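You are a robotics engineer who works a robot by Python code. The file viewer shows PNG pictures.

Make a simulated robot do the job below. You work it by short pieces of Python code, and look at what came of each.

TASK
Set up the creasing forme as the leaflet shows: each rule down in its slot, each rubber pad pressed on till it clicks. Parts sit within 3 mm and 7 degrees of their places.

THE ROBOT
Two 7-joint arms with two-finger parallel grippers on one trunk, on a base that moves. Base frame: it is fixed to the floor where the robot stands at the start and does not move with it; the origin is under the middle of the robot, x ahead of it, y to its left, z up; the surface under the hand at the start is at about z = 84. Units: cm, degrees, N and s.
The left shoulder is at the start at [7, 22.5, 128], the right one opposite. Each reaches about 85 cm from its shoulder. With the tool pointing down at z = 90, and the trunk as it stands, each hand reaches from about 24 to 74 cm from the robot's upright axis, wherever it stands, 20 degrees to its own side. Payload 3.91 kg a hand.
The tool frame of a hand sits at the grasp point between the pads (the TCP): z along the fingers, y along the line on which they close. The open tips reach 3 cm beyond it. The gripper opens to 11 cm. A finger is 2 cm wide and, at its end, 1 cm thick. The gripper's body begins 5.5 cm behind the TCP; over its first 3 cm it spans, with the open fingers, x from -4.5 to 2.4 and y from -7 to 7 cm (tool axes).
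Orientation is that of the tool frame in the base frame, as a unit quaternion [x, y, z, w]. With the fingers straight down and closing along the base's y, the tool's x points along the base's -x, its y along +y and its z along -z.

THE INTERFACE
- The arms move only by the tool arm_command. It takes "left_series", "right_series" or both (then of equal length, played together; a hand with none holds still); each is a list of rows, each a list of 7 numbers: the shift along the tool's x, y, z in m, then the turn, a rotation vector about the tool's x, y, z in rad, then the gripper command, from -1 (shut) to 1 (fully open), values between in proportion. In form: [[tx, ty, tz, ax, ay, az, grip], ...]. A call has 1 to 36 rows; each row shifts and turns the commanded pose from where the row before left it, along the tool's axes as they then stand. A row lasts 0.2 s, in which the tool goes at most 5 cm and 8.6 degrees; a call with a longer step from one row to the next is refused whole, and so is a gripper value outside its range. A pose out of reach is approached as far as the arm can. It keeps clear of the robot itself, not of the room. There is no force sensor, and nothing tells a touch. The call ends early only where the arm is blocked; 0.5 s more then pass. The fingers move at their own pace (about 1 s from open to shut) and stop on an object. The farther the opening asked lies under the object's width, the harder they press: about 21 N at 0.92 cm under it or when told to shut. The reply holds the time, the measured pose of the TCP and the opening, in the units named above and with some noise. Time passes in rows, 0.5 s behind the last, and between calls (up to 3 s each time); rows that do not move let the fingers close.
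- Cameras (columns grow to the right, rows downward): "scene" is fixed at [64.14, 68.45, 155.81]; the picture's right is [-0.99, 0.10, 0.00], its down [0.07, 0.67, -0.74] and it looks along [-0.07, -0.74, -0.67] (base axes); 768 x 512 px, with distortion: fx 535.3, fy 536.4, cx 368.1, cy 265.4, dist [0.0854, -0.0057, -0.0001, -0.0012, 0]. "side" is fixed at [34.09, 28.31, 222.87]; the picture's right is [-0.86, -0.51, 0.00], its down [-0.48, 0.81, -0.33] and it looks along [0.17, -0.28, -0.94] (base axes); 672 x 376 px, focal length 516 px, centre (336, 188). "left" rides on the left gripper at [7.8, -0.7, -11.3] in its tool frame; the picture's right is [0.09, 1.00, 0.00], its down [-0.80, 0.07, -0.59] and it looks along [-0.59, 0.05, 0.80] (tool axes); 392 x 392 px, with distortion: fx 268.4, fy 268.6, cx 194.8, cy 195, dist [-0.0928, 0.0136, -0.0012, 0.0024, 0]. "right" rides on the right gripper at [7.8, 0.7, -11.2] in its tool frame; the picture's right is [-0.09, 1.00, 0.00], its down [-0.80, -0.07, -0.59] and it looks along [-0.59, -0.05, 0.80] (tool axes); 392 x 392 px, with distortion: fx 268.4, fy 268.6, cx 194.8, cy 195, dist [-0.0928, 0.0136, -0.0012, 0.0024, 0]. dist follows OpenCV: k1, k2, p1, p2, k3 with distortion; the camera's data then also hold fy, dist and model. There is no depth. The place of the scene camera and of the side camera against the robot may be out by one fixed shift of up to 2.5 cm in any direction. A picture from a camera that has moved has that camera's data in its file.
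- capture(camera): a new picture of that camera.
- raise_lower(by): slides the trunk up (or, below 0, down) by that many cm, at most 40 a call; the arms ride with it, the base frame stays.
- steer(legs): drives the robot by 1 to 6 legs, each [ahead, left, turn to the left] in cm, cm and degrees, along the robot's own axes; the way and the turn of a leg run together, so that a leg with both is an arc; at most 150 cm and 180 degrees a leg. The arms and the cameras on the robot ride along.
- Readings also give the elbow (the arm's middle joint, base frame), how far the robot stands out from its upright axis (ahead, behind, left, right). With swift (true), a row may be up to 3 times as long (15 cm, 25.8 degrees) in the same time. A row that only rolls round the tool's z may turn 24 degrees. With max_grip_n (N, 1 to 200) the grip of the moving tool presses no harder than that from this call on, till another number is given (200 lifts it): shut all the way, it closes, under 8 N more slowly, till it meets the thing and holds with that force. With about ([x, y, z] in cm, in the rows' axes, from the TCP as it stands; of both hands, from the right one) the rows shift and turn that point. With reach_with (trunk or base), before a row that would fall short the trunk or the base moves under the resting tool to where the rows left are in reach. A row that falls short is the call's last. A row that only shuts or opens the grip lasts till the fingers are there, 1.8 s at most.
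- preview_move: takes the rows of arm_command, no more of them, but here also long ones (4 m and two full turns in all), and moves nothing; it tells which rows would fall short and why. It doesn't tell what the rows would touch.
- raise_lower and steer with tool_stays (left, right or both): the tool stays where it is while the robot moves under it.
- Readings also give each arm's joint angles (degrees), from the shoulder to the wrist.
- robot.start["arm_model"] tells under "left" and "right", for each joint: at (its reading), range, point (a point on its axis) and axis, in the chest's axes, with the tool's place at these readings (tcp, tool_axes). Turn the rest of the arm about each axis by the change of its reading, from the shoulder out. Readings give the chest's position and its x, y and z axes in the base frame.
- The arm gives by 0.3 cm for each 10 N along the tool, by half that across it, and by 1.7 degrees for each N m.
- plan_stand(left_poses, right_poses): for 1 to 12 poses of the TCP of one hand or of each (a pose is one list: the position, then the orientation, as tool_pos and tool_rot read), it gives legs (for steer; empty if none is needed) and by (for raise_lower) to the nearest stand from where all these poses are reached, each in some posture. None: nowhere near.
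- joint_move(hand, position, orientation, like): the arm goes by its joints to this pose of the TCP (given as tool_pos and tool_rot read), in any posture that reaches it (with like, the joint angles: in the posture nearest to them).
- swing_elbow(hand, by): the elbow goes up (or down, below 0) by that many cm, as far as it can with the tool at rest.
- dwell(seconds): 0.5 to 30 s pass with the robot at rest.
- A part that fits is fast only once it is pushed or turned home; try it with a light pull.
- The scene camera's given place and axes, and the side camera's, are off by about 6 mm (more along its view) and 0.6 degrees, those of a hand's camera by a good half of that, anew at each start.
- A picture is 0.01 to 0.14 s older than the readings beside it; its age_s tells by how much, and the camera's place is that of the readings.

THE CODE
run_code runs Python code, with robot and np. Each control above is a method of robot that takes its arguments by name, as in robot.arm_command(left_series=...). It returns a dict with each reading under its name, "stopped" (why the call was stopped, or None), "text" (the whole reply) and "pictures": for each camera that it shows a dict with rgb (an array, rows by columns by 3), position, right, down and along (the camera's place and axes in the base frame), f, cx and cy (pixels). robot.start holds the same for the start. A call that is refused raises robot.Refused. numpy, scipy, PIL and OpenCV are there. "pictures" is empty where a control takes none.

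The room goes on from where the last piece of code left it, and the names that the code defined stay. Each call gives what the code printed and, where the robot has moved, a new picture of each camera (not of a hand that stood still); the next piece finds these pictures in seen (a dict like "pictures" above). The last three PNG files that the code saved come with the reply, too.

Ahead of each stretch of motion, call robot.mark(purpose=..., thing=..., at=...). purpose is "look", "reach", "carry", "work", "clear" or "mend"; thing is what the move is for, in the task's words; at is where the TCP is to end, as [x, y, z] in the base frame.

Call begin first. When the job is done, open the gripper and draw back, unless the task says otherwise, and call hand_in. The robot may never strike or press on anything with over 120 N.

Request:
begin()

```text
The code runs in /workdir/runs/start0.
time_s: 0.0
left_tool_pos: [52.0, 18.3, 114.91]
left_tool_rot: [0.0, 1.0, 0.0, 0.0]
left_opening: 11.01
left_joint angles: [124.8, 32.1, -116.1, 90.7, -83.7, 28.7, 143.4]
left_elbow: [29.14, 36.74, 142.4]
right_tool_pos: [39.24, -20.83, 119.74]
right_tool_rot: [0.001, 1.0, 0.0, 0.001]
right_opening: 10.99
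right_joint angles: [-19.7, 140.0, 43.0, 122.7, -69.6, 43.9, 158.9]
right_elbow: [16.48, -40.66, 149.97]
trunk travel left (down, up): [-77.5, 16.5]
robot x, y, heading: [-0.23, 0.47, -0.0]
stands out: [57.2, 26.5, 44.8, 48.6]
chest position: [0.45, -0.01, 128.07]
chest axes: [[1.0, 0.0, -0.0039], [0.0, 1.0, 0.0002], [0.0039, -0.0002, 1.0]]
at 0 s; pictures: scene, right, left, side
```

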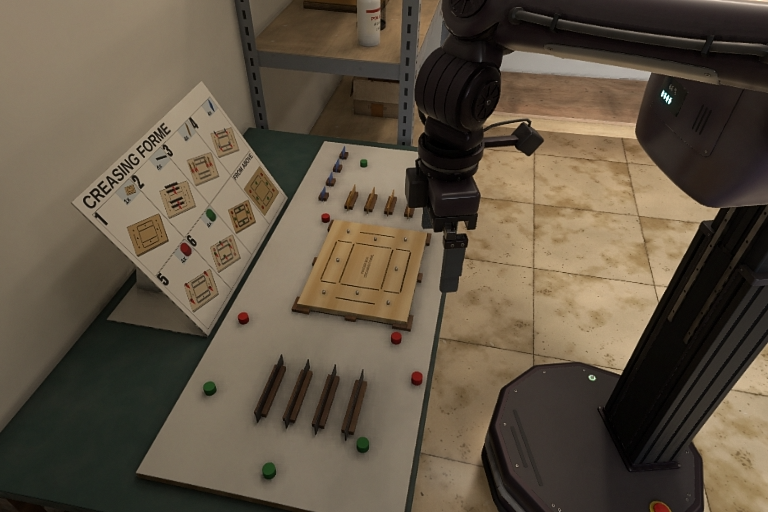

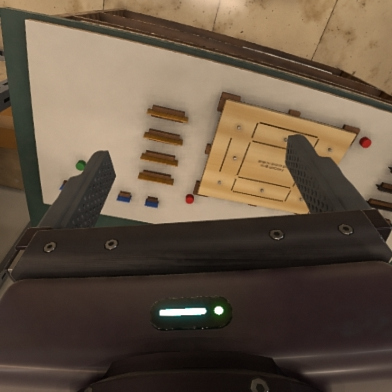

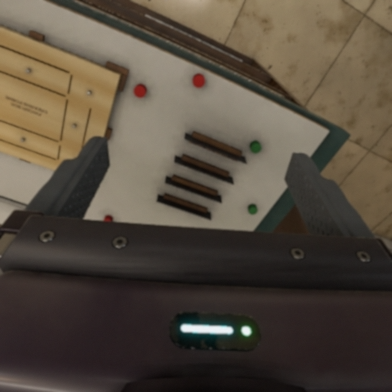

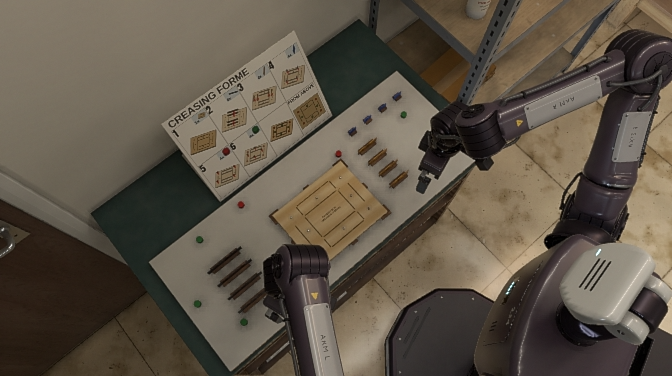

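```python
from PIL import Image
import cv2, json
print(robot.start.keys())
P=robot.start['pictures']
for k,v in P.items():
    print(k,{a:b for a,b in v.items() if a!='rgb'}, v['rgb'].shape)
print(robot.start['arm_model'])
def crop(img,box,s,name):
    im=Image.fromarray(img).crop(box); im=im.resize((int(im.width*s),int(im.height*s)),Image.LANCZOS); im.save(name)
crop(P['scene']['rgb'],(60,70,300,345),4.5,'a.png')
crop(P['side']['rgb'],(150,20,350,210),6,'b.png')
crop(P['scene']['rgb'],(180,130,460,500),3.5,'c.png')
```

```text
dict_keys(['stopped', 'text', 'time_s', 'left_tool_pos', 'left_tool_rot', 'left_opening', 'left_joint angles', 'left_elbow', 'right_tool_pos', 'right_tool_rot', 'right_opening', 'right_joint angles', 'right_elbow', 'trunk travel left (down, up)', 'robot x, y, heading', 'stands out', 'chest position', 'chest axes', 'pictures', 'arm_model'])
scene {'position': array([ 64.14,  68.45, 155.81]), 'right': array([-0.995 ,  0.1002,  0.    ]), 'down': array([ 0.0671,  0.6663, -0.7426]), 'along': array([-0.0744, -0.7389, -0.6697]), 'f': 535.3, 'cx': 368.1, 'cy': 265.4, 'fy': 536.4, 'dist': array([ 0.0854, -0.0057, -0.0001, -0.0012,  0.    ]), 'model': 'radial', 'age_s': 0.12} (512, 768, 3)
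right {'position': array([ 31.49, -19.94, 130.96]), 'right': array([ 8.860e-02,  9.961e-01, -7.000e-04]), 'down': array([ 0.8018, -0.0709,  0.5935]), 'along': array([ 0.591 , -0.0532, -0.8049]), 'f': 268.4, 'cx': 194.8, 'cy': 195.0, 'fy': 268.6, 'dist': array([-0.0928,  0.0136, -0.0012,  0.0024,  0.    ]), 'model': 'radial', 'age_s': 0.114} (392, 392, 3)
left {'position': array([ 44.36,  17.51, 126.26]), 'right': array([-0.0878,  0.9961, -0.0014]), 'down': array([0.8009, 0.0714, 0.5946]), 'along': array([ 0.5924,  0.0511, -0.8041]), 'f': 268.4, 'cx': 194.8, 'cy': 195.0, 'fy': 268.6, 'dist': array([-0.0928,  0.0136, -0.0012,  0.0024,  0.    ]), 'model': 'radial', 'age_s': 0.141} (392, 392, 3)
side {'position': array([ 34.09,  28.31, 222.87]), 'right': array([-0.8599, -0.5105,  0.    ]), 'down': array([-0.4819,  0.8118, -0.3297]), 'along': array([ 0.1683, -0.2835, -0.9441]), 'f': 516.5, 'cx': 336.0, 'cy': 188.0, 'age_s': 0.124} (376, 672, 3)
{'left': {'at': [124.83, 32.11, -116.06, 90.68, -83.75, 28.72, 143.43], 'range': [[-66.0, 170.0], [-23.0, 147.0], [-147.0, 147.0], [2.0, 144.0], [-84.0, 84.0], [-115.0, 115.0], [-172.0, 172.0]], 'point': [[6.51, 15.52, 0.04], [6.51, 22.52, 0.04], [12.75, 27.31, 4.42], [28.59, 36.95, 14.46], [48.09, 16.13, 12.84], [51.03, 18.28, 6.28], [51.07, 18.28, 0.78]], 'axis': [[0.0, -1.0, 0.0002], [-0.5743, 0.0002, 0.8186], [-0.6934, -0.5316, -0.4864], [0.3248, 0.3719, -0.8696], [-0.701, -0.5225, -0.4853], [-0.5957, 0.8032, -0.0042], [-0.0069, 0.0001, 1.0]], 'slides': [False, False, False, False, False, False, False], 'tcp': [51.16, 18.28, -12.72], 'tool_axes': [[-1.0, 0.0001, -0.0069], [0.0001, 1.0, -0.0001], [0.0069, -0.0001, -1.0]]}, 'right': {'at': [-19.75, 139.97, 43.0, 122.71, -69.58, 43.93, 158.9], 'range': [[-66.0, 170.0], [-23.0, 147.0],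 [-147.0, 147.0], [2.0, 144.0], [-84.0, 84.0], [-115.0, 115.0], [-172.0, 172.0]], 'point': [[6.51, -15.48, 0.05], [6.51, -22.48, 0.05], [8.81, -28.26, 6.54], [15.86, -40.72, 22.04], [33.29, -18.81, 16.37], [38.19, -20.69, 11.01], [38.23, -20.7, 5.51]], 'axis': [[0.0, -1.0, 0.0002], [-0.9425, 0.0001, 0.3342], [0.2559, -0.6431, 0.7218], [-0.4856, 0.5601, 0.6712], [0.667, -0.259, 0.6986], [0.3602, 0.9329, 0.0019], [0.007, -0.0006, -1.0]], 'slides': [False, False, False, False, False, False, False], 'tcp': [38.32, -20.7, -7.99], 'tool_axes': [[-1.0, 0.0002, -0.007], [0.0002, 1.0, -0.0006], [0.007, -0.0006, -1.0]]}}
at 0 s; pictures: a.png, b.png, c.png
```

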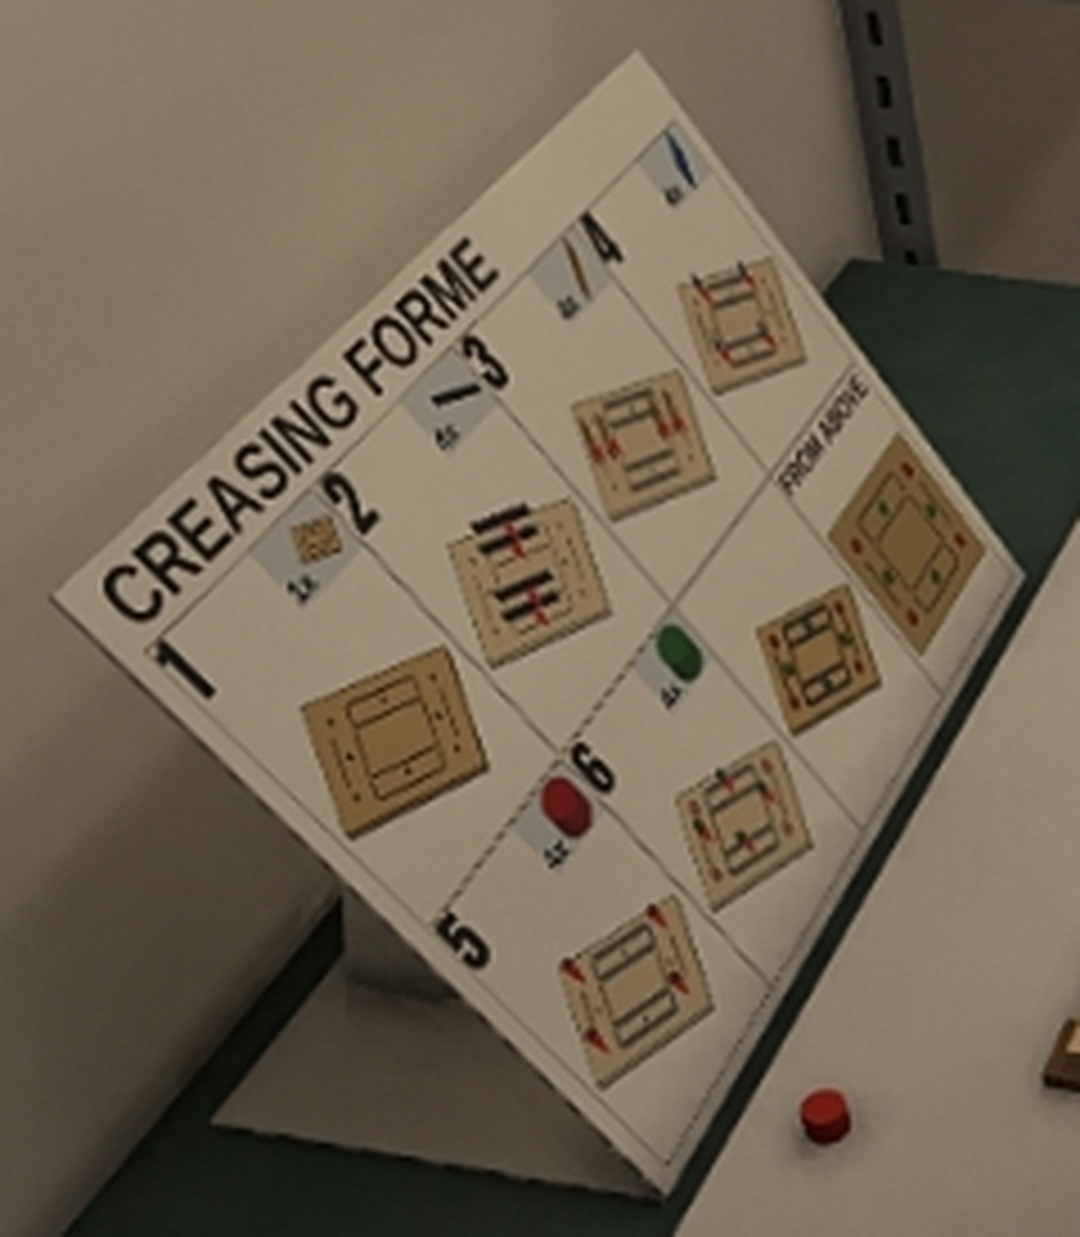

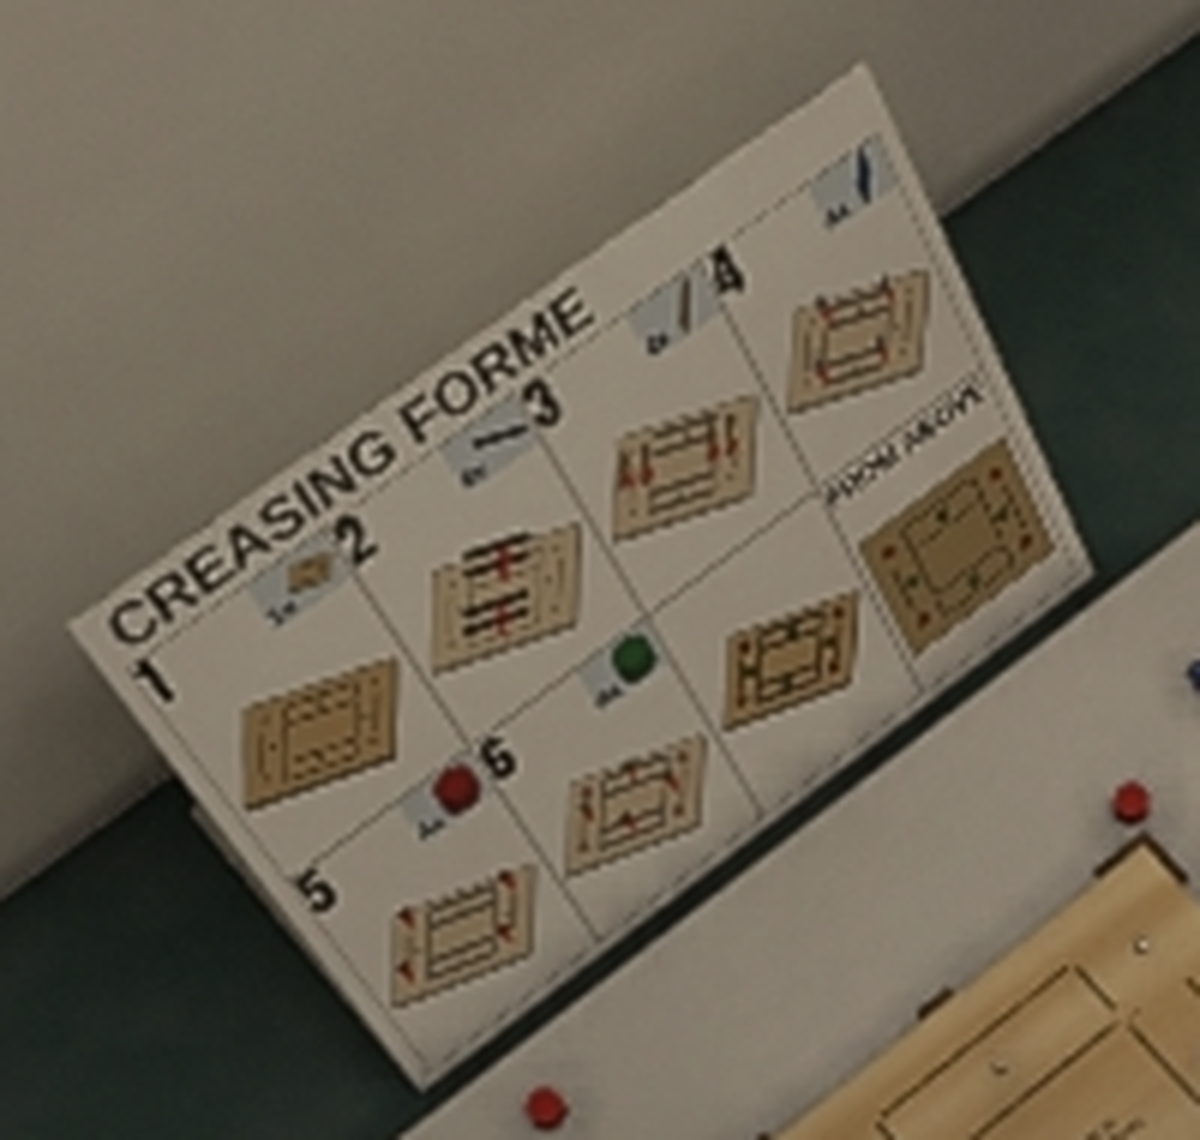

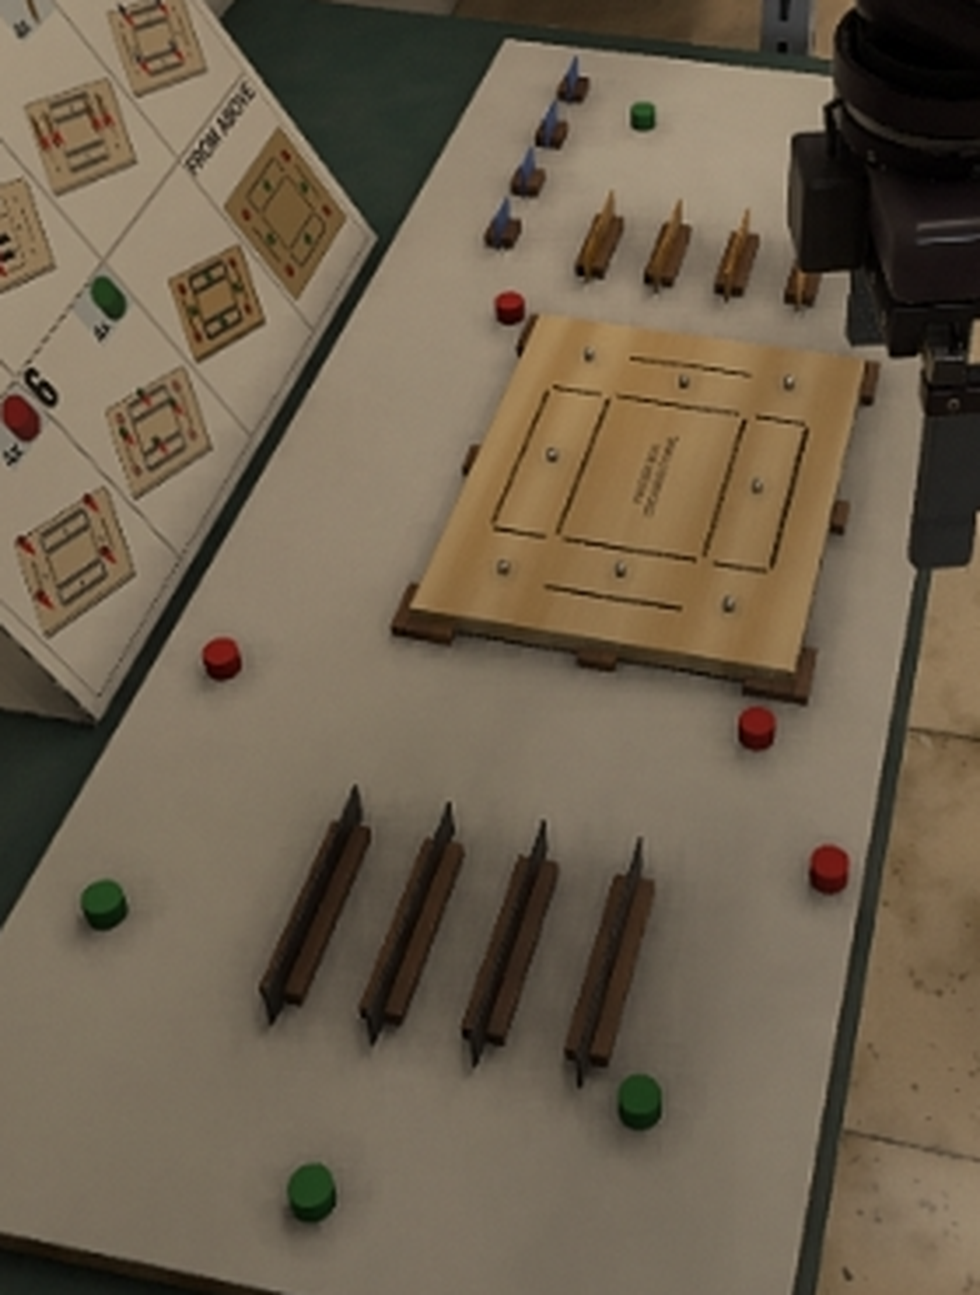

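```python
from scipy.spatial.transform import Rotation as Rot
def cap(cam,n=1):
    acc=None
    for i in range(n):
        r=robot.capture(camera=cam); p=r['pictures'][cam]
        acc=p['rgb'].astype(np.float32) if acc is None else acc+p['rgb']
    p=dict(p); p['rgb']=np.clip(acc/n+0.5,0,255).astype(np.uint8); p['f32']=acc/n
    p['read']={k:v for k,v in r.items() if k not in('pictures','text')}
    return p
def KD(c):
    K=np.array([[c['f'],0,c['cx']],[0,c.get('fy',c['f']),c['cy']],[0,0,1.]]); D=np.array(c.get('dist',np.zeros(5)),float)
    return K,D
def CR(c):
    R=np.array([c['right'],c['down'],c['along']],float)
    u,s,vt=np.linalg.svd(R); return u@vt
def proj(c,X):
    X=np.asarray(X,float).reshape(-1,3); K,D=KD(c)
    Y=(X-c['position'])@CR(c).T
    x=Y[:,0]/Y[:,2]; y=Y[:,1]/Y[:,2]; r2=x*x+y*y
    k=1+D[0]*r2+D[1]*r2**2+D[4]*r2**3
    xd=x*k+2*D[2]*x*y+D[3]*(r2+2*x*x); yd=y*k+D[2]*(r2+2*y*y)+2*D[3]*x*y
    return np.stack([K[0,0]*xd+K[0,2],K[1,1]*yd+K[1,2]],1)
def ray(c,uv):
    K,D=KD(c); uv=np.asarray(uv,float).reshape(-1,1,2)
    n=cv2.undistortPointsIter(uv,K,D,None,None,(3,50,1e-9)).reshape(-1,2)
    d=np.c_[n,np.ones(len(n))]@CR(c); return d/np.linalg.norm(d,axis=1)[:,None]
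def onz(c,uv,z):
    d=ray(c,uv); t=(z-c['position'][2])/d[:,2]; return c['position']+d*t[:,None]
def tri(obs):
    A=np.zeros((3,3));b=np.zeros(3)
    for c,uv in obs:
        d=ray(c,uv)[0]; M=np.eye(3)-np.outer(d,d); A+=M; b+=M@c['position']
    X=np.linalg.solve(A,b)
    return X,[np.round(proj(c,X)[0]-uv,1) for c,uv in obs]
def warp(c,o,ex,ey,w,h,s):
    uu,vv=np.meshgrid(np.arange(int(w*s))/s,np.arange(int(h*s))/s)
    X=np.asarray(o)+uu[...,None]*np.asarray(ex)+vv[...,None]*np.asarray(ey)
    m=proj(c,X.reshape(-1,3)).reshape(uu.shape+(2,)).astype(np.float32)
    return cv2.remap(c['rgb'],m[...,0],m[...,1],cv2.INTER_CUBIC)
import time
t=time.time()
S0=cap('scene',12); D0=cap('side',12); L0=cap('left',8); R0=cap('right',8)
print(time.time()-t, S0['read']['time_s'])
def hom(img,src,W,H,name):
    M=cv2.getPerspectiveTransform(np.float32(src),np.float32([[0,0],[W,0],[W,H],[0,H]]))
    o=cv2.warpPerspective(img,M,(W,H),flags=cv2.INTER_CUBIC); Image.fromarray(np.clip(o*1.5,0,255).astype(np.uint8)).save(name)
hom(S0['rgb'],[[71,202.5],[201.5,81],[287.5,197.5],[208,336]],1500,1000,'a.png')
hom(D0['rgb'],[[161,124],[293.5,30],[332,115.5],[220.5,201.5]],1500,1000,'b.png')
crop(R0['rgb'],(40,60,392,260),4,'c.png')
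```

```text
Traceback (most recent call last):
  File "code2", line 44, in <module>
    print(time.time()-t, S0['read']['time_s'])
                         ~~~~~~~~~~^^^^^^^^^^
KeyError: 'time_s'
at 0 s; pictures: none, as the robot has not moved
```

```python
print(time.time()-t,S0['read'], {a:b for a,b in L0.items() if a not in('rgb','f32')})
def hom(img,src,W,H,name):
    M=cv2.getPerspectiveTransform(np.float32(src),np.float32([[0,0],[W,0],[W,H],[0,H]]))
    o=cv2.warpPerspective(img,M,(W,H),flags=cv2.INTER_CUBIC); Image.fromarray(np.clip(o*1.5,0,255).astype(np.uint8)).save(name)
hom(S0['rgb'],[[71,202.5],[201.5,81],[287.5,197.5],[208,336]],1500,1000,'a.png')
hom(D0['rgb'],[[161,124],[293.5,30],[332,115.5],[220.5,201.5]],1500,1000,'b.png')
crop(R0['rgb'],(40,60,392,260),4,'c.png')
```

```text
35.074559926986694 {'stopped': None, 'taken': ''} {'position': array([ 44.36,  17.51, 126.26]), 'right': array([-0.0878,  0.9961, -0.0014]), 'down': array([0.8009, 0.0714, 0.5946]), 'along': array([ 0.5924,  0.0511, -0.8041]), 'f': 268.4, 'cx': 194.8, 'cy': 195.0, 'fy': 268.6, 'dist': array([-0.0928,  0.0136, -0.0012,  0.0024,  0.    ]), 'model': 'radial', 'age_s': 0.141, 'read': {'stopped': None, 'taken': ''}}
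at 0 s; pictures: a.png, b.png, c.png
```

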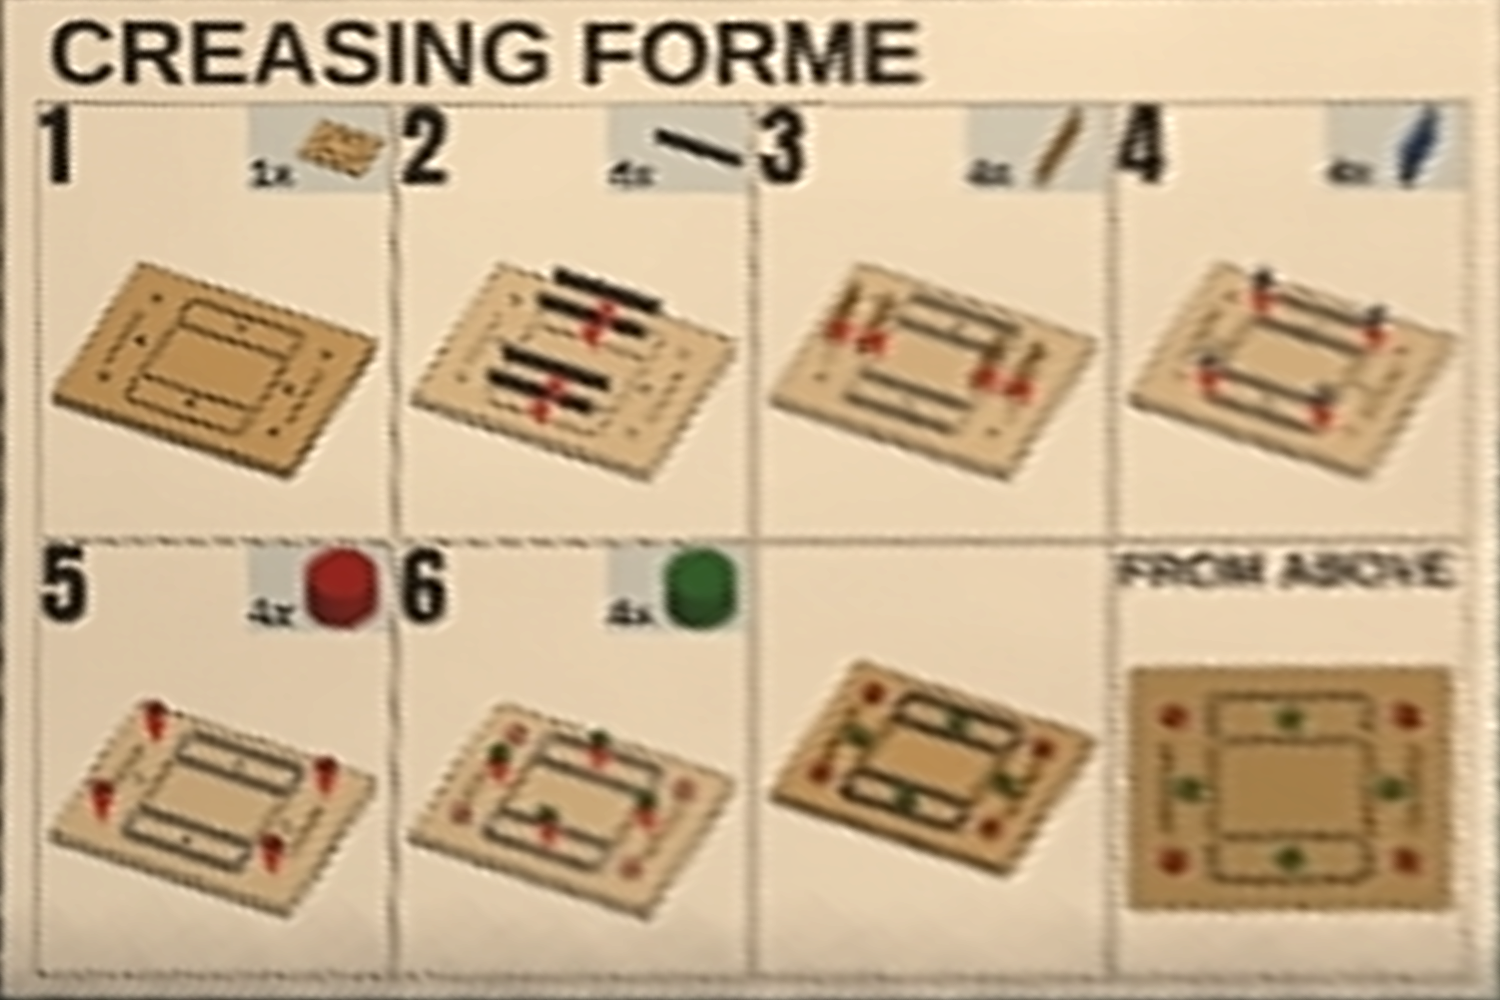

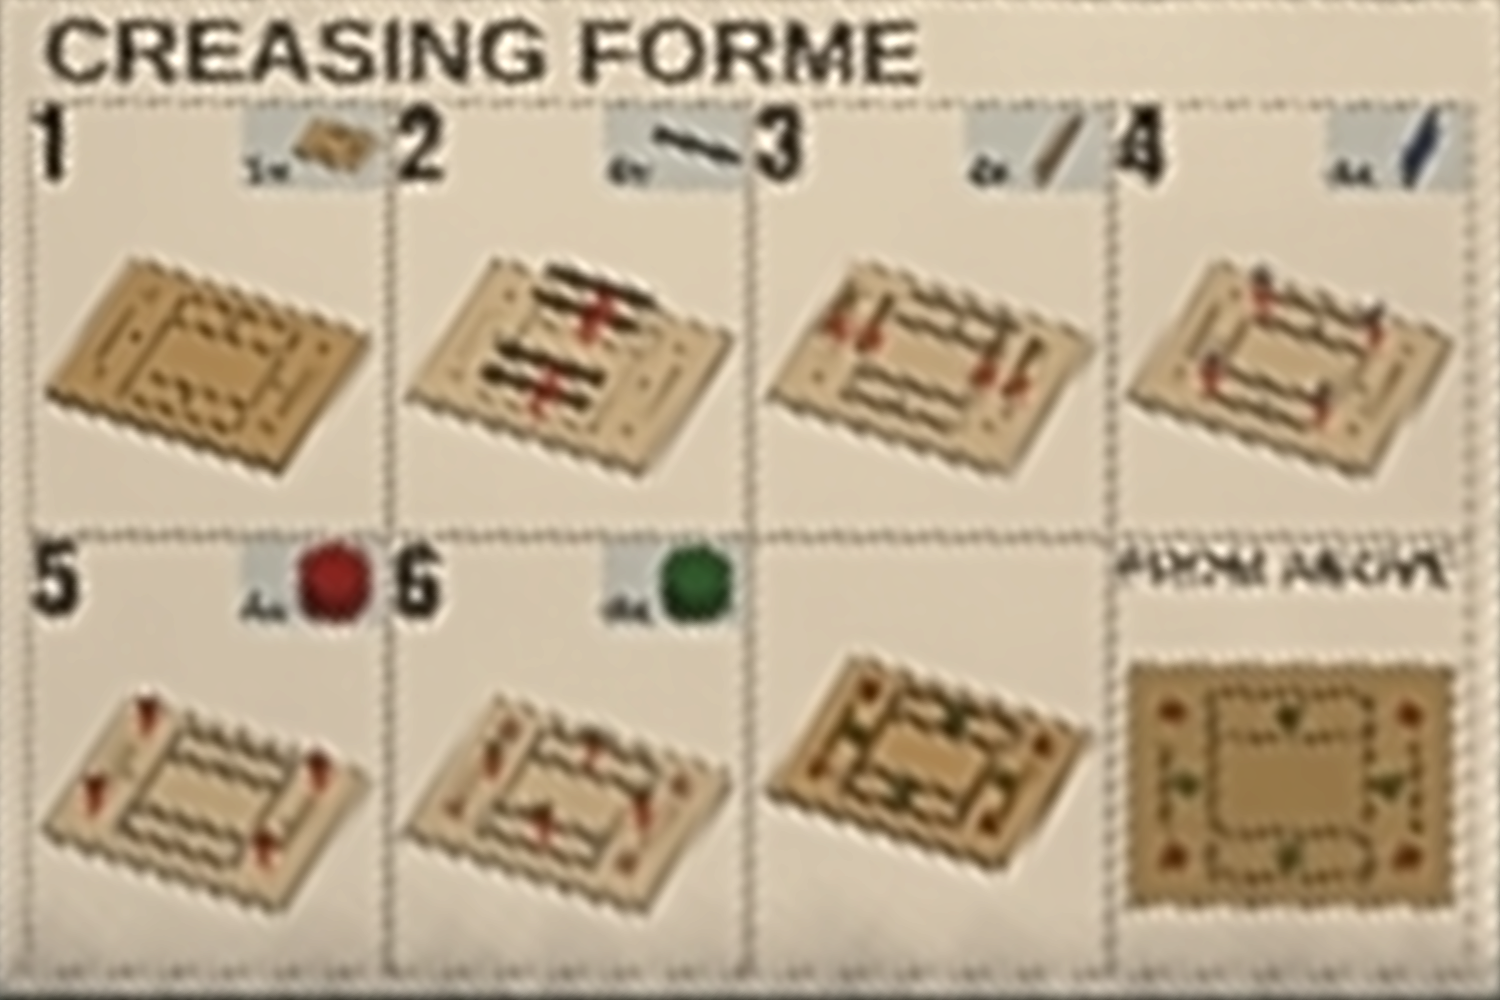

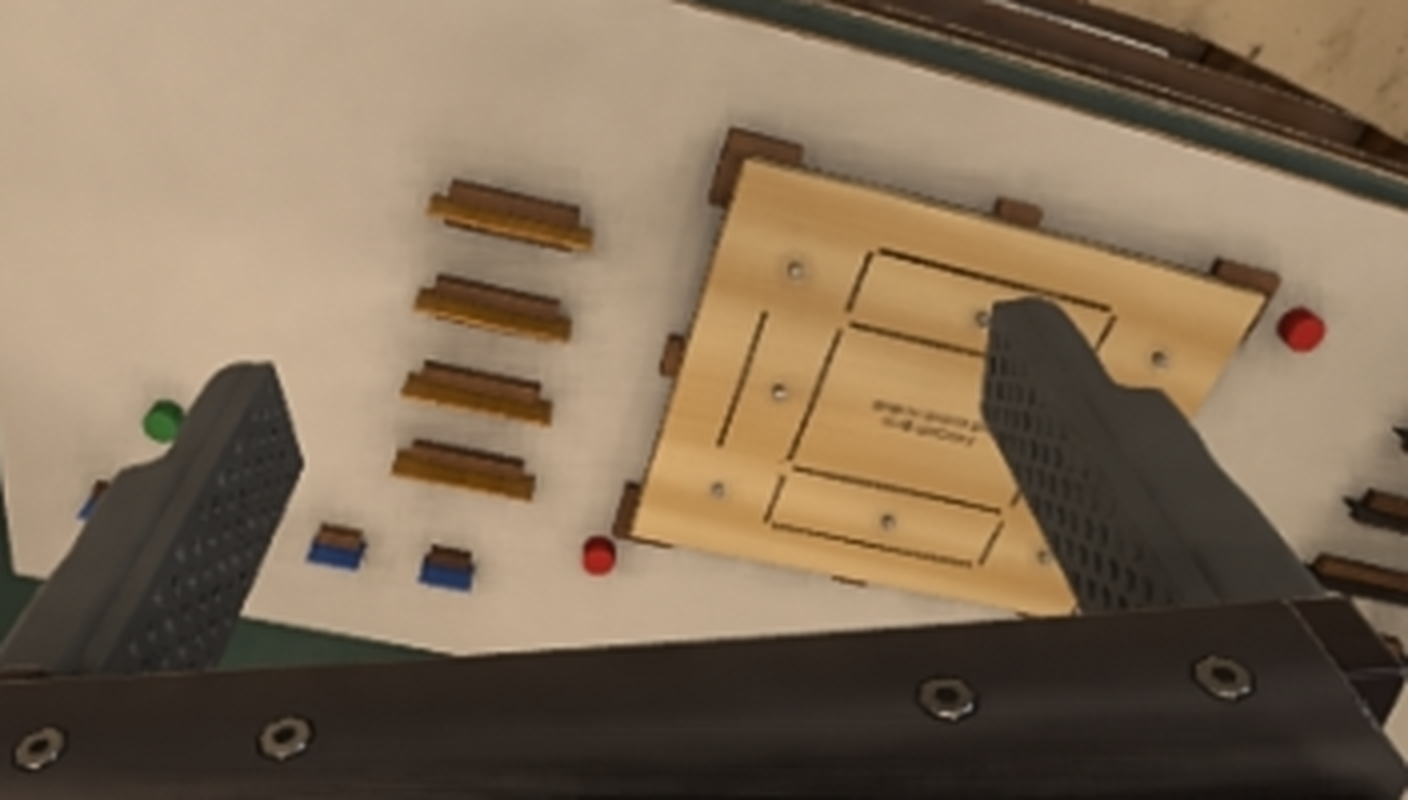

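```python
print(np.abs(S0['rgb'].astype(int)-P['scene']['rgb']).mean())
crop(S0['rgb'],(285,210,445,340),8,'a.png')
crop(D0['rgb'],(260,140,400,270),9,'b.png')
crop(L0['rgb'],(0,10,280,240),5,'c.png')
```

```text
0.6080415513780382
at 0 s; pictures: a.png, b.png, c.png
```

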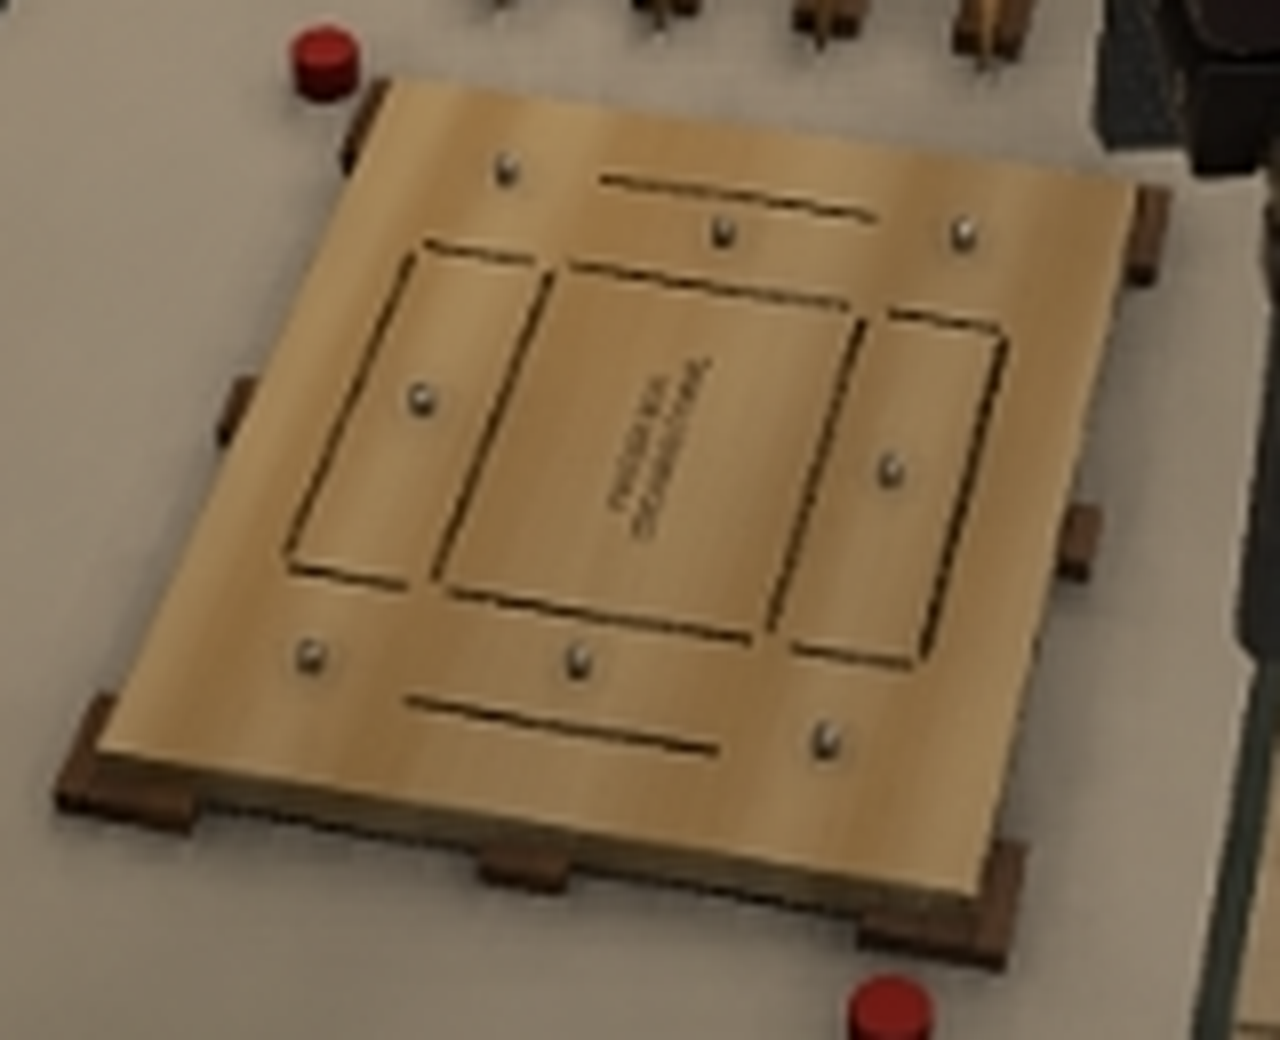

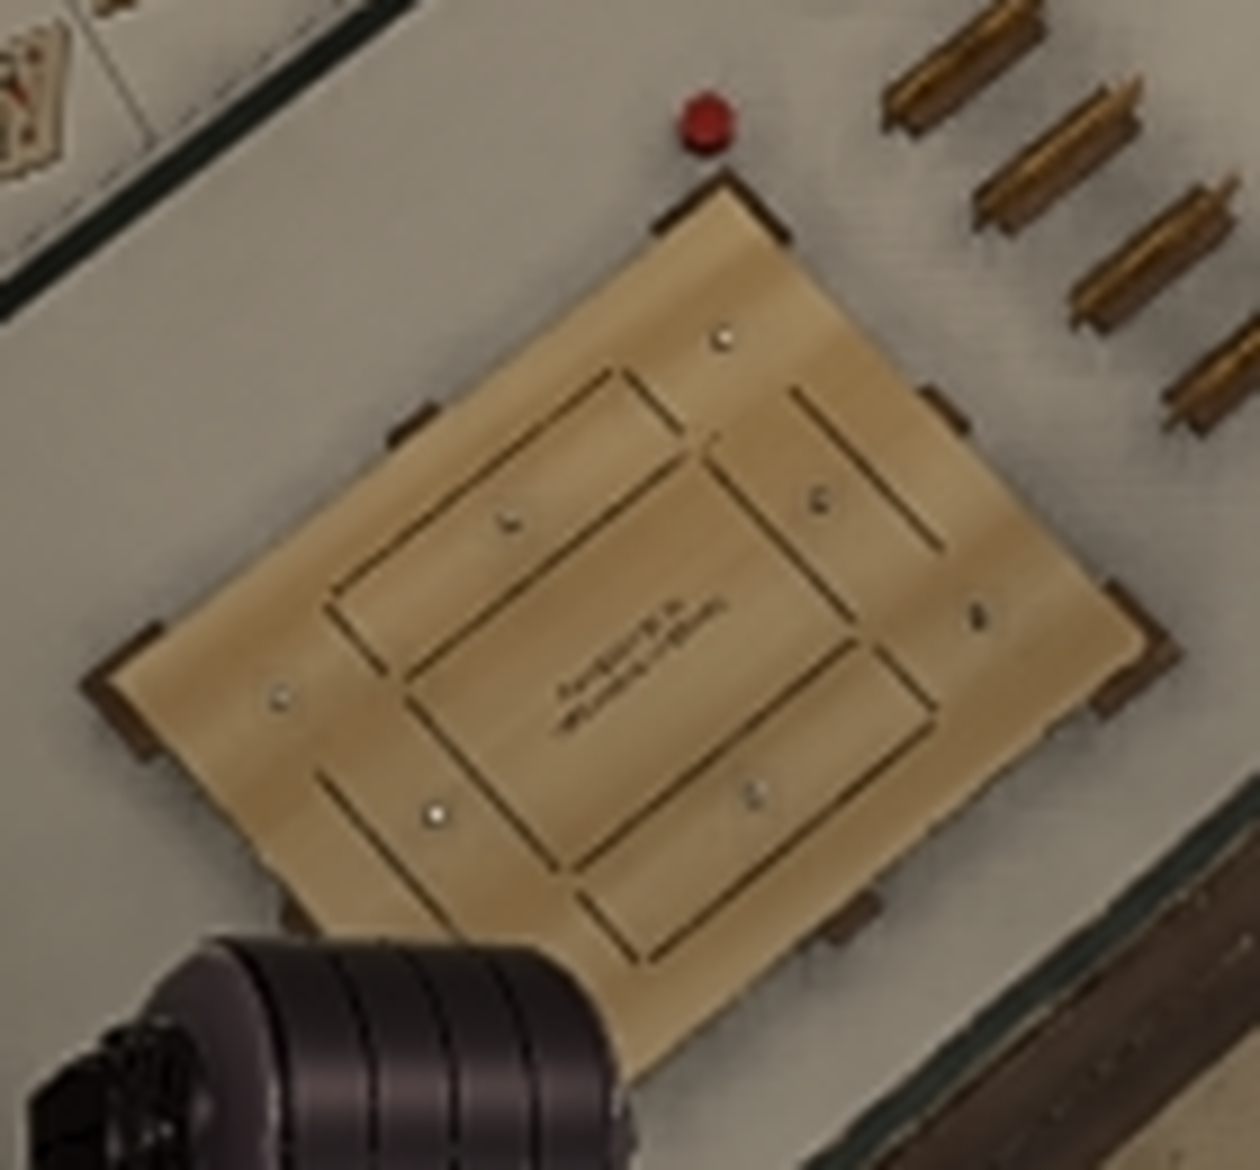

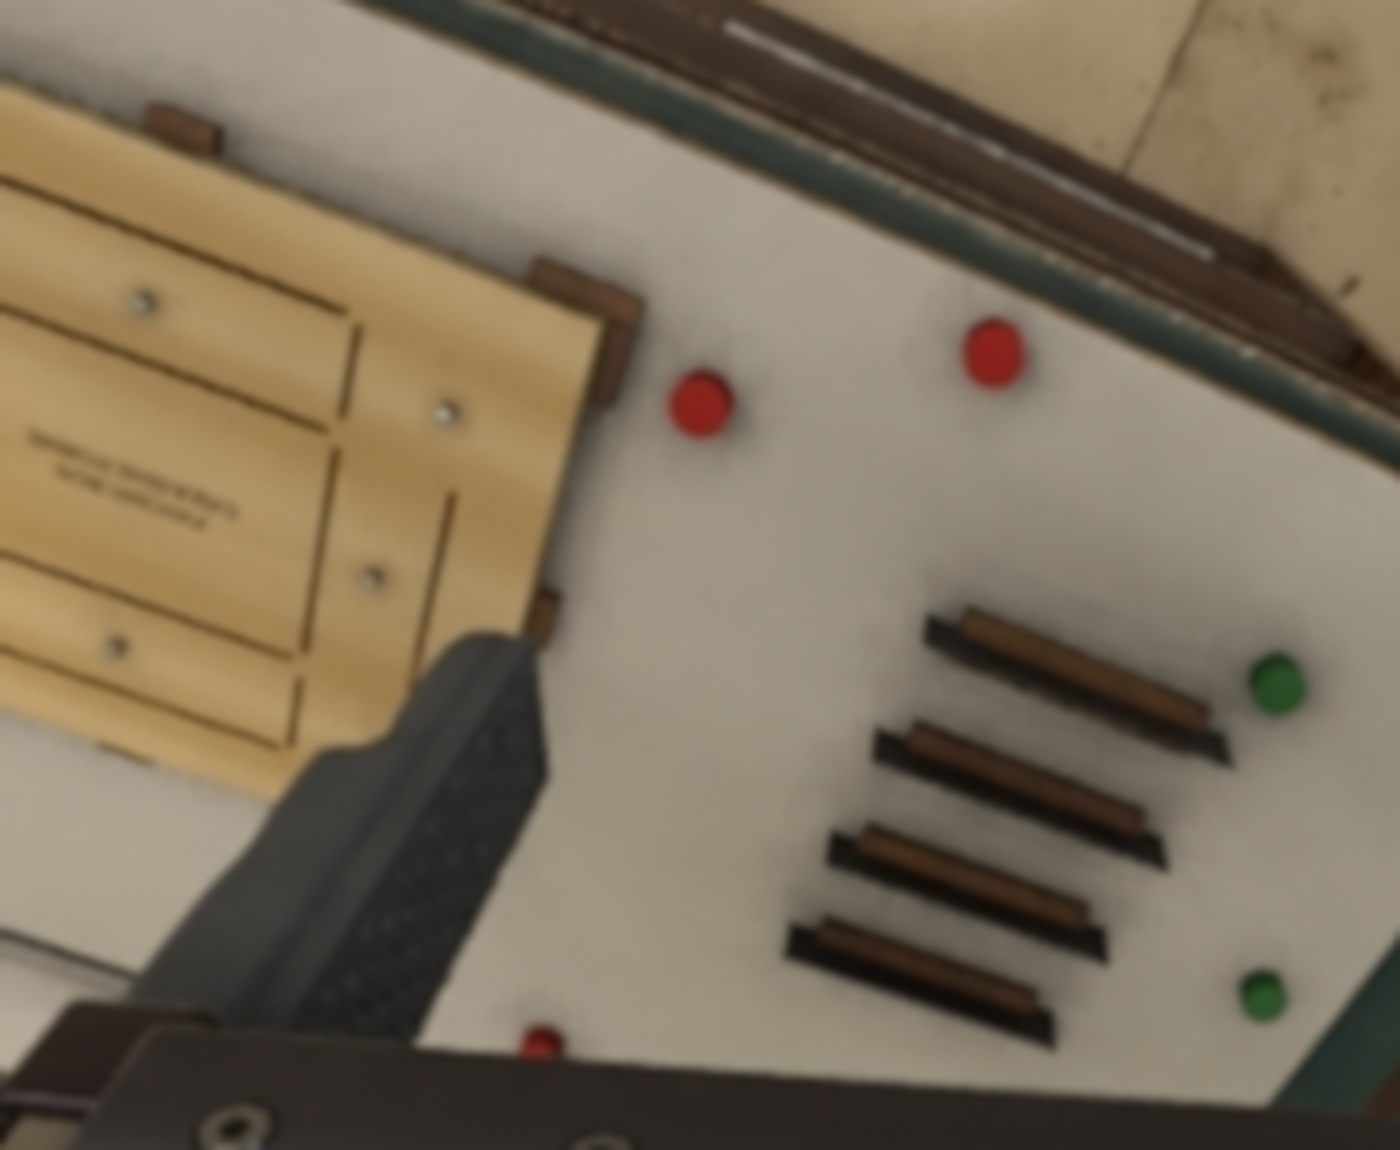

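```python
def cp(o,s): return lambda x,y: np.array([o[0]+x/s-0.5,o[1]+y/s-0.5])
s_=cp((285,210),8); d_=cp((260,140),9); l_=cp((0,10),5); r_=cp((40,60),4)
pts={
'pFR':{'S':s_(506,170),'D':d_(722,338),'R':r_(717,490)},
'pMR':{'S':s_(722,232),'D':d_(820,500),'R':r_(779,392)},
'pNR':{'S':s_(962,234),'D':d_(978,615),'R':r_(795,269)},
'pFM':{'S':s_(421,399),'D':d_(510,520),'R':r_(887,521),'L':l_(116,647)},
'pNM':{'S':s_(889,470),'D':d_(755,795),'R':r_(982,319),'L':l_(143,302)},
'pFL':{'S':s_(310,657),'D':d_(280,697),'R':r_(1043,556)},
'pML':{'S':s_(578,661),'D':d_(436,814),'L':l_(372,577)},
'pNL':{'S':s_(825,741),'R':r_(1159,358),'L':l_(445,412)},
'cFR':{'S':s_(392,78),'D':d_(725,185),'R':r_(633,538)},
'cNR':{'S':s_(1137,186),'D':d_(1150,645),'R':r_(746,158)},
'cNL':{'S':s_(979,895),'R':r_(1266,295),'L':l_(603,321)},
'cFL':{'S':s_(96,750),'D':d_(108,680)},
'red1':{'S':s_(325,50),'D':d_(707,120),'R':r_(599,558)},
'red2':{'S':s_(890,1005),'R':r_(1303,332),'L':l_(700,408)},
}
C={'S':S0,'D':D0,'L':L0,'R':R0}
for k,v in pts.items():
    X,res=tri([(C[c],uv) for c,uv in v.items()]); print(k,X.round(2),res)
for k in ['pFM','pNM','pNL','cNL','red2']:
    v=pts[k]; X,res=tri([(C[c],v[c]) for c in 'LR']); print('LR',k,X.round(2),res)
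```

```text
pFR [ 59.61 -16.88  87.98] [array([0.4, 1.2]), array([ 0.3, -5.2]), array([ 5.3, -3.7])]
pMR [ 54.46 -13.89  87.91] [array([0.3, 1.4]), array([-0. , -5.5]), array([ 5.8, -4.7])]
pNR [ 48.56 -13.18  87.89] [array([0. , 1.6]), array([-0.3, -5.8]), array([ 6.2, -5.9])]
pFM [62.64 -8.41 87.98] [array([-1.5,  1.1]), array([-1.2, -6. ]), array([ 6.3, -1.7]), array([-1.3, -7.4])]
pNM [52.01 -4.87 87.78] [array([-2.4,  1.7]), array([-1.8, -6.7]), array([ 6.7, -3.1]), array([-0.8, -9.7])]
pFL [65.39 -0.28 87.41] [array([-0.3,  2.1]), array([ 0.3, -5.7]), array([ 5.5, -3.8])]
pML [59.17  2.09 90.12] [array([ 1.6, -2.4]), array([-2.8, -2.7]), array([ 3.9, -5.7])]
pNL [55.09  2.97 87.58] [array([-5.7, -0.3]), array([ 2.8, -0.6]), array([-2.3, -6.4])]
cFR [ 62.17 -21.21  87.93] [array([1. , 0.7]), array([-0. , -4.7]), array([ 4.6, -3.3])]
cNR [ 43.74 -15.11  87.5 ] [array([0.1, 1.5]), array([-0.8, -5.9]), array([ 6.3, -7. ])]
cNL [52.41  7.55 87.21] [array([-6.3,  0. ]), array([ 3.3, -0.9]), array([-2.4, -6.6])]
cFL [69.47  3.51 89.08] [array([2.9, 0.8]), array([-1.4, -1.4])]
red1 [ 63.8  -23.05  87.46] [array([1.2, 1.2]), array([ 0.3, -4.7]), array([ 4.5, -2.5])]
red2 [54.66 10.11 86.86] [array([-6.3,  0.1]), array([ 3.4, -0.4]), array([-2.4, -6.7])]
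LR pFM [64.3  -9.32 86.6 ] [array([ 0.4, -1.7]), array([-0.2,  1.4])]
LR pNM [53.34 -5.65 86.6 ] [array([ 0.4, -1.6]), array([-0.3,  1.3])]
LR pNL [55.99  2.94 86.61] [array([ 0.5, -1.8]), array([-0.4,  1.4])]
LR cNL [53.3   7.63 86.12] [array([ 0.4, -1.5]), array([-0.4,  1.2])]
LR red2 [55.66 10.29 85.6 ] [array([ 0.6, -1.8]), array([-0.5,  1.4])]
at 0 s; pictures: none, as the robot has not moved
```

```python
from scipy.optimize import least_squares
def adj(c,p):
    # p: shift (cm, camera axes), rotation (deg, camera axes)
    R=CR(c); d=dict(c); d['position']=c['position']+R.T@np.asarray(p[:3])
    R2=Rot.from_rotvec(np.radians(p[3:6])).as_matrix().T@R
    d['right'],d['down'],d['along']=R2; return d
names=list(pts)
X0=np.array([tri([(C[c],uv) for c,uv in pts[k].items()])[0] for k in names])
def f(x):
    cs={c:adj(C[c],x[6*i:6*i+6]) for i,c in enumerate('SDLR')}
    X=x[24:].reshape(-1,3); r=[]
    for k,Xk in zip(names,X):
        for c,uv in pts[k].items(): r+=list((proj(cs[c],Xk)[0]-uv)/0.3)
    for i,c in enumerate('SDLR'):
        r+=list(x[6*i:6*i+3]/(1.5 if i<2 else 0.25))+list(x[6*i+3:6*i+6]/(0.5 if i<2 else 0.3))
    zc=[X[names.index(k),2] for k in names if k[0]=='c']; zp=[X[names.index(k),2] for k in names if k[0]=='p']
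    r+=list((zc-np.mean(zc))/0.03)+list((zp-np.mean(zp))/0.06)
    return np.array(r)
so=least_squares(f,np.r_[np.zeros(24),X0.ravel()]); x=so.x
print(so.cost, x[:24].reshape(4,6).round(2))
for k,Xk in zip(names,x[24:].reshape(-1,3)): print(k,Xk.round(2))
CA={c:adj(C[c],x[6*i:6*i+6]) for i,c in enumerate('SDLR')}
for c in 'SD': print(CA[c]['position']-C[c]['position'])
XX=dict(zip(names,x[24:].reshape(-1,3)))
ctr=np.mean([XX[k] for k in ['cFR','cNR','cNL','cFL']],0)
eu=XX['cNL']+XX['cFL']-XX['cNR']-XX['cFR']; eu[2]=0; print(np.linalg.norm(eu)/2); eu/=np.linalg.norm(eu); ev=np.array([eu[1],-eu[0],0])
print(ctr,eu,np.degrees(np.arctan2(eu[1],eu[0])), (XX['cFL']-XX['cNL'])@ev)
for k in names: print(k, np.round([(XX[k]-ctr)@eu,(XX[k]-ctr)@ev,XX[k][2]-ctr[2]],2))
a=warp(CA['S'],ctr+eu*15+ev*12,-eu,-ev,30,24,40); Image.fromarray(a).save('a.png')
a=warp(CA['D'],ctr+eu*55+ev*25-[0,0,1.8],-eu,-ev,110,45,14); Image.fromarray(a).save('b.png')
a=warp(CA['S'],ctr+eu*55+ev*25-[0,0,1.8],-eu,-ev,110,45,14); Image.fromarray(a).save('c.png')
```

```text
14.503776306367568 [[-2.01 -0.42 -0.41 -0.63  0.07  0.  ]
 [-1.07 -1.93  0.55  0.3  -0.07 -0.1 ]
 [-0.02 -0.22  0.13  0.16  0.07 -0.09]
 [ 0.06  0.12 -0.19 -0.23  0.03  0.05]]
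pFR [ 61.59 -17.75  86.78]
pMR [ 56.31 -14.67  86.8 ]
pNR [ 50.27 -13.95  86.81]
pFM [64.24 -9.18 86.78]
pNM [53.31 -5.5  86.8 ]
pFL [67.28 -0.74 86.76]
pML [61.23 -0.   86.77]
pNL [55.94  3.05 86.81]
cFR [ 64.3  -22.23  86.51]
cNR [ 45.36 -15.91  86.48]
cNL [53.2   7.69 86.5 ]
cFL [72.14  1.44 86.49]
red1 [ 65.95 -24.15  86.04]
red2 [55.49 10.3  86.15]
[ 2.00133965 -0.17845509  0.58969075]
[ 1.94679005 -1.17727383  0.1133263 ]
24.906791254575737
[58.74962804 -7.25099687 86.49497258] [0.31487171 0.94913424 0.        ] 71.64693062813865 19.950417224025536
pFR [-9.07  6.    0.29]
pMR [-7.82  0.02  0.3 ]
pNR [-9.03 -5.94  0.31]
pFM [-0.1   5.82  0.28]
pNM [-0.05 -5.72  0.31]
pFL [8.87 6.05 0.27]
pML [7.66 0.07 0.27]
pNL [ 8.89 -5.91  0.31]
cFR [-1.247e+01  9.990e+00  1.000e-02]
cNR [-1.243e+01 -9.990e+00 -1.000e-02]
cNL [12.44 -9.98  0.  ]
cFL [12.47  9.98 -0.  ]
red1 [-13.77  12.16  -0.46]
red2 [15.63 -8.62 -0.35]
at 0 s; pictures: a.png, b.png, c.png
```

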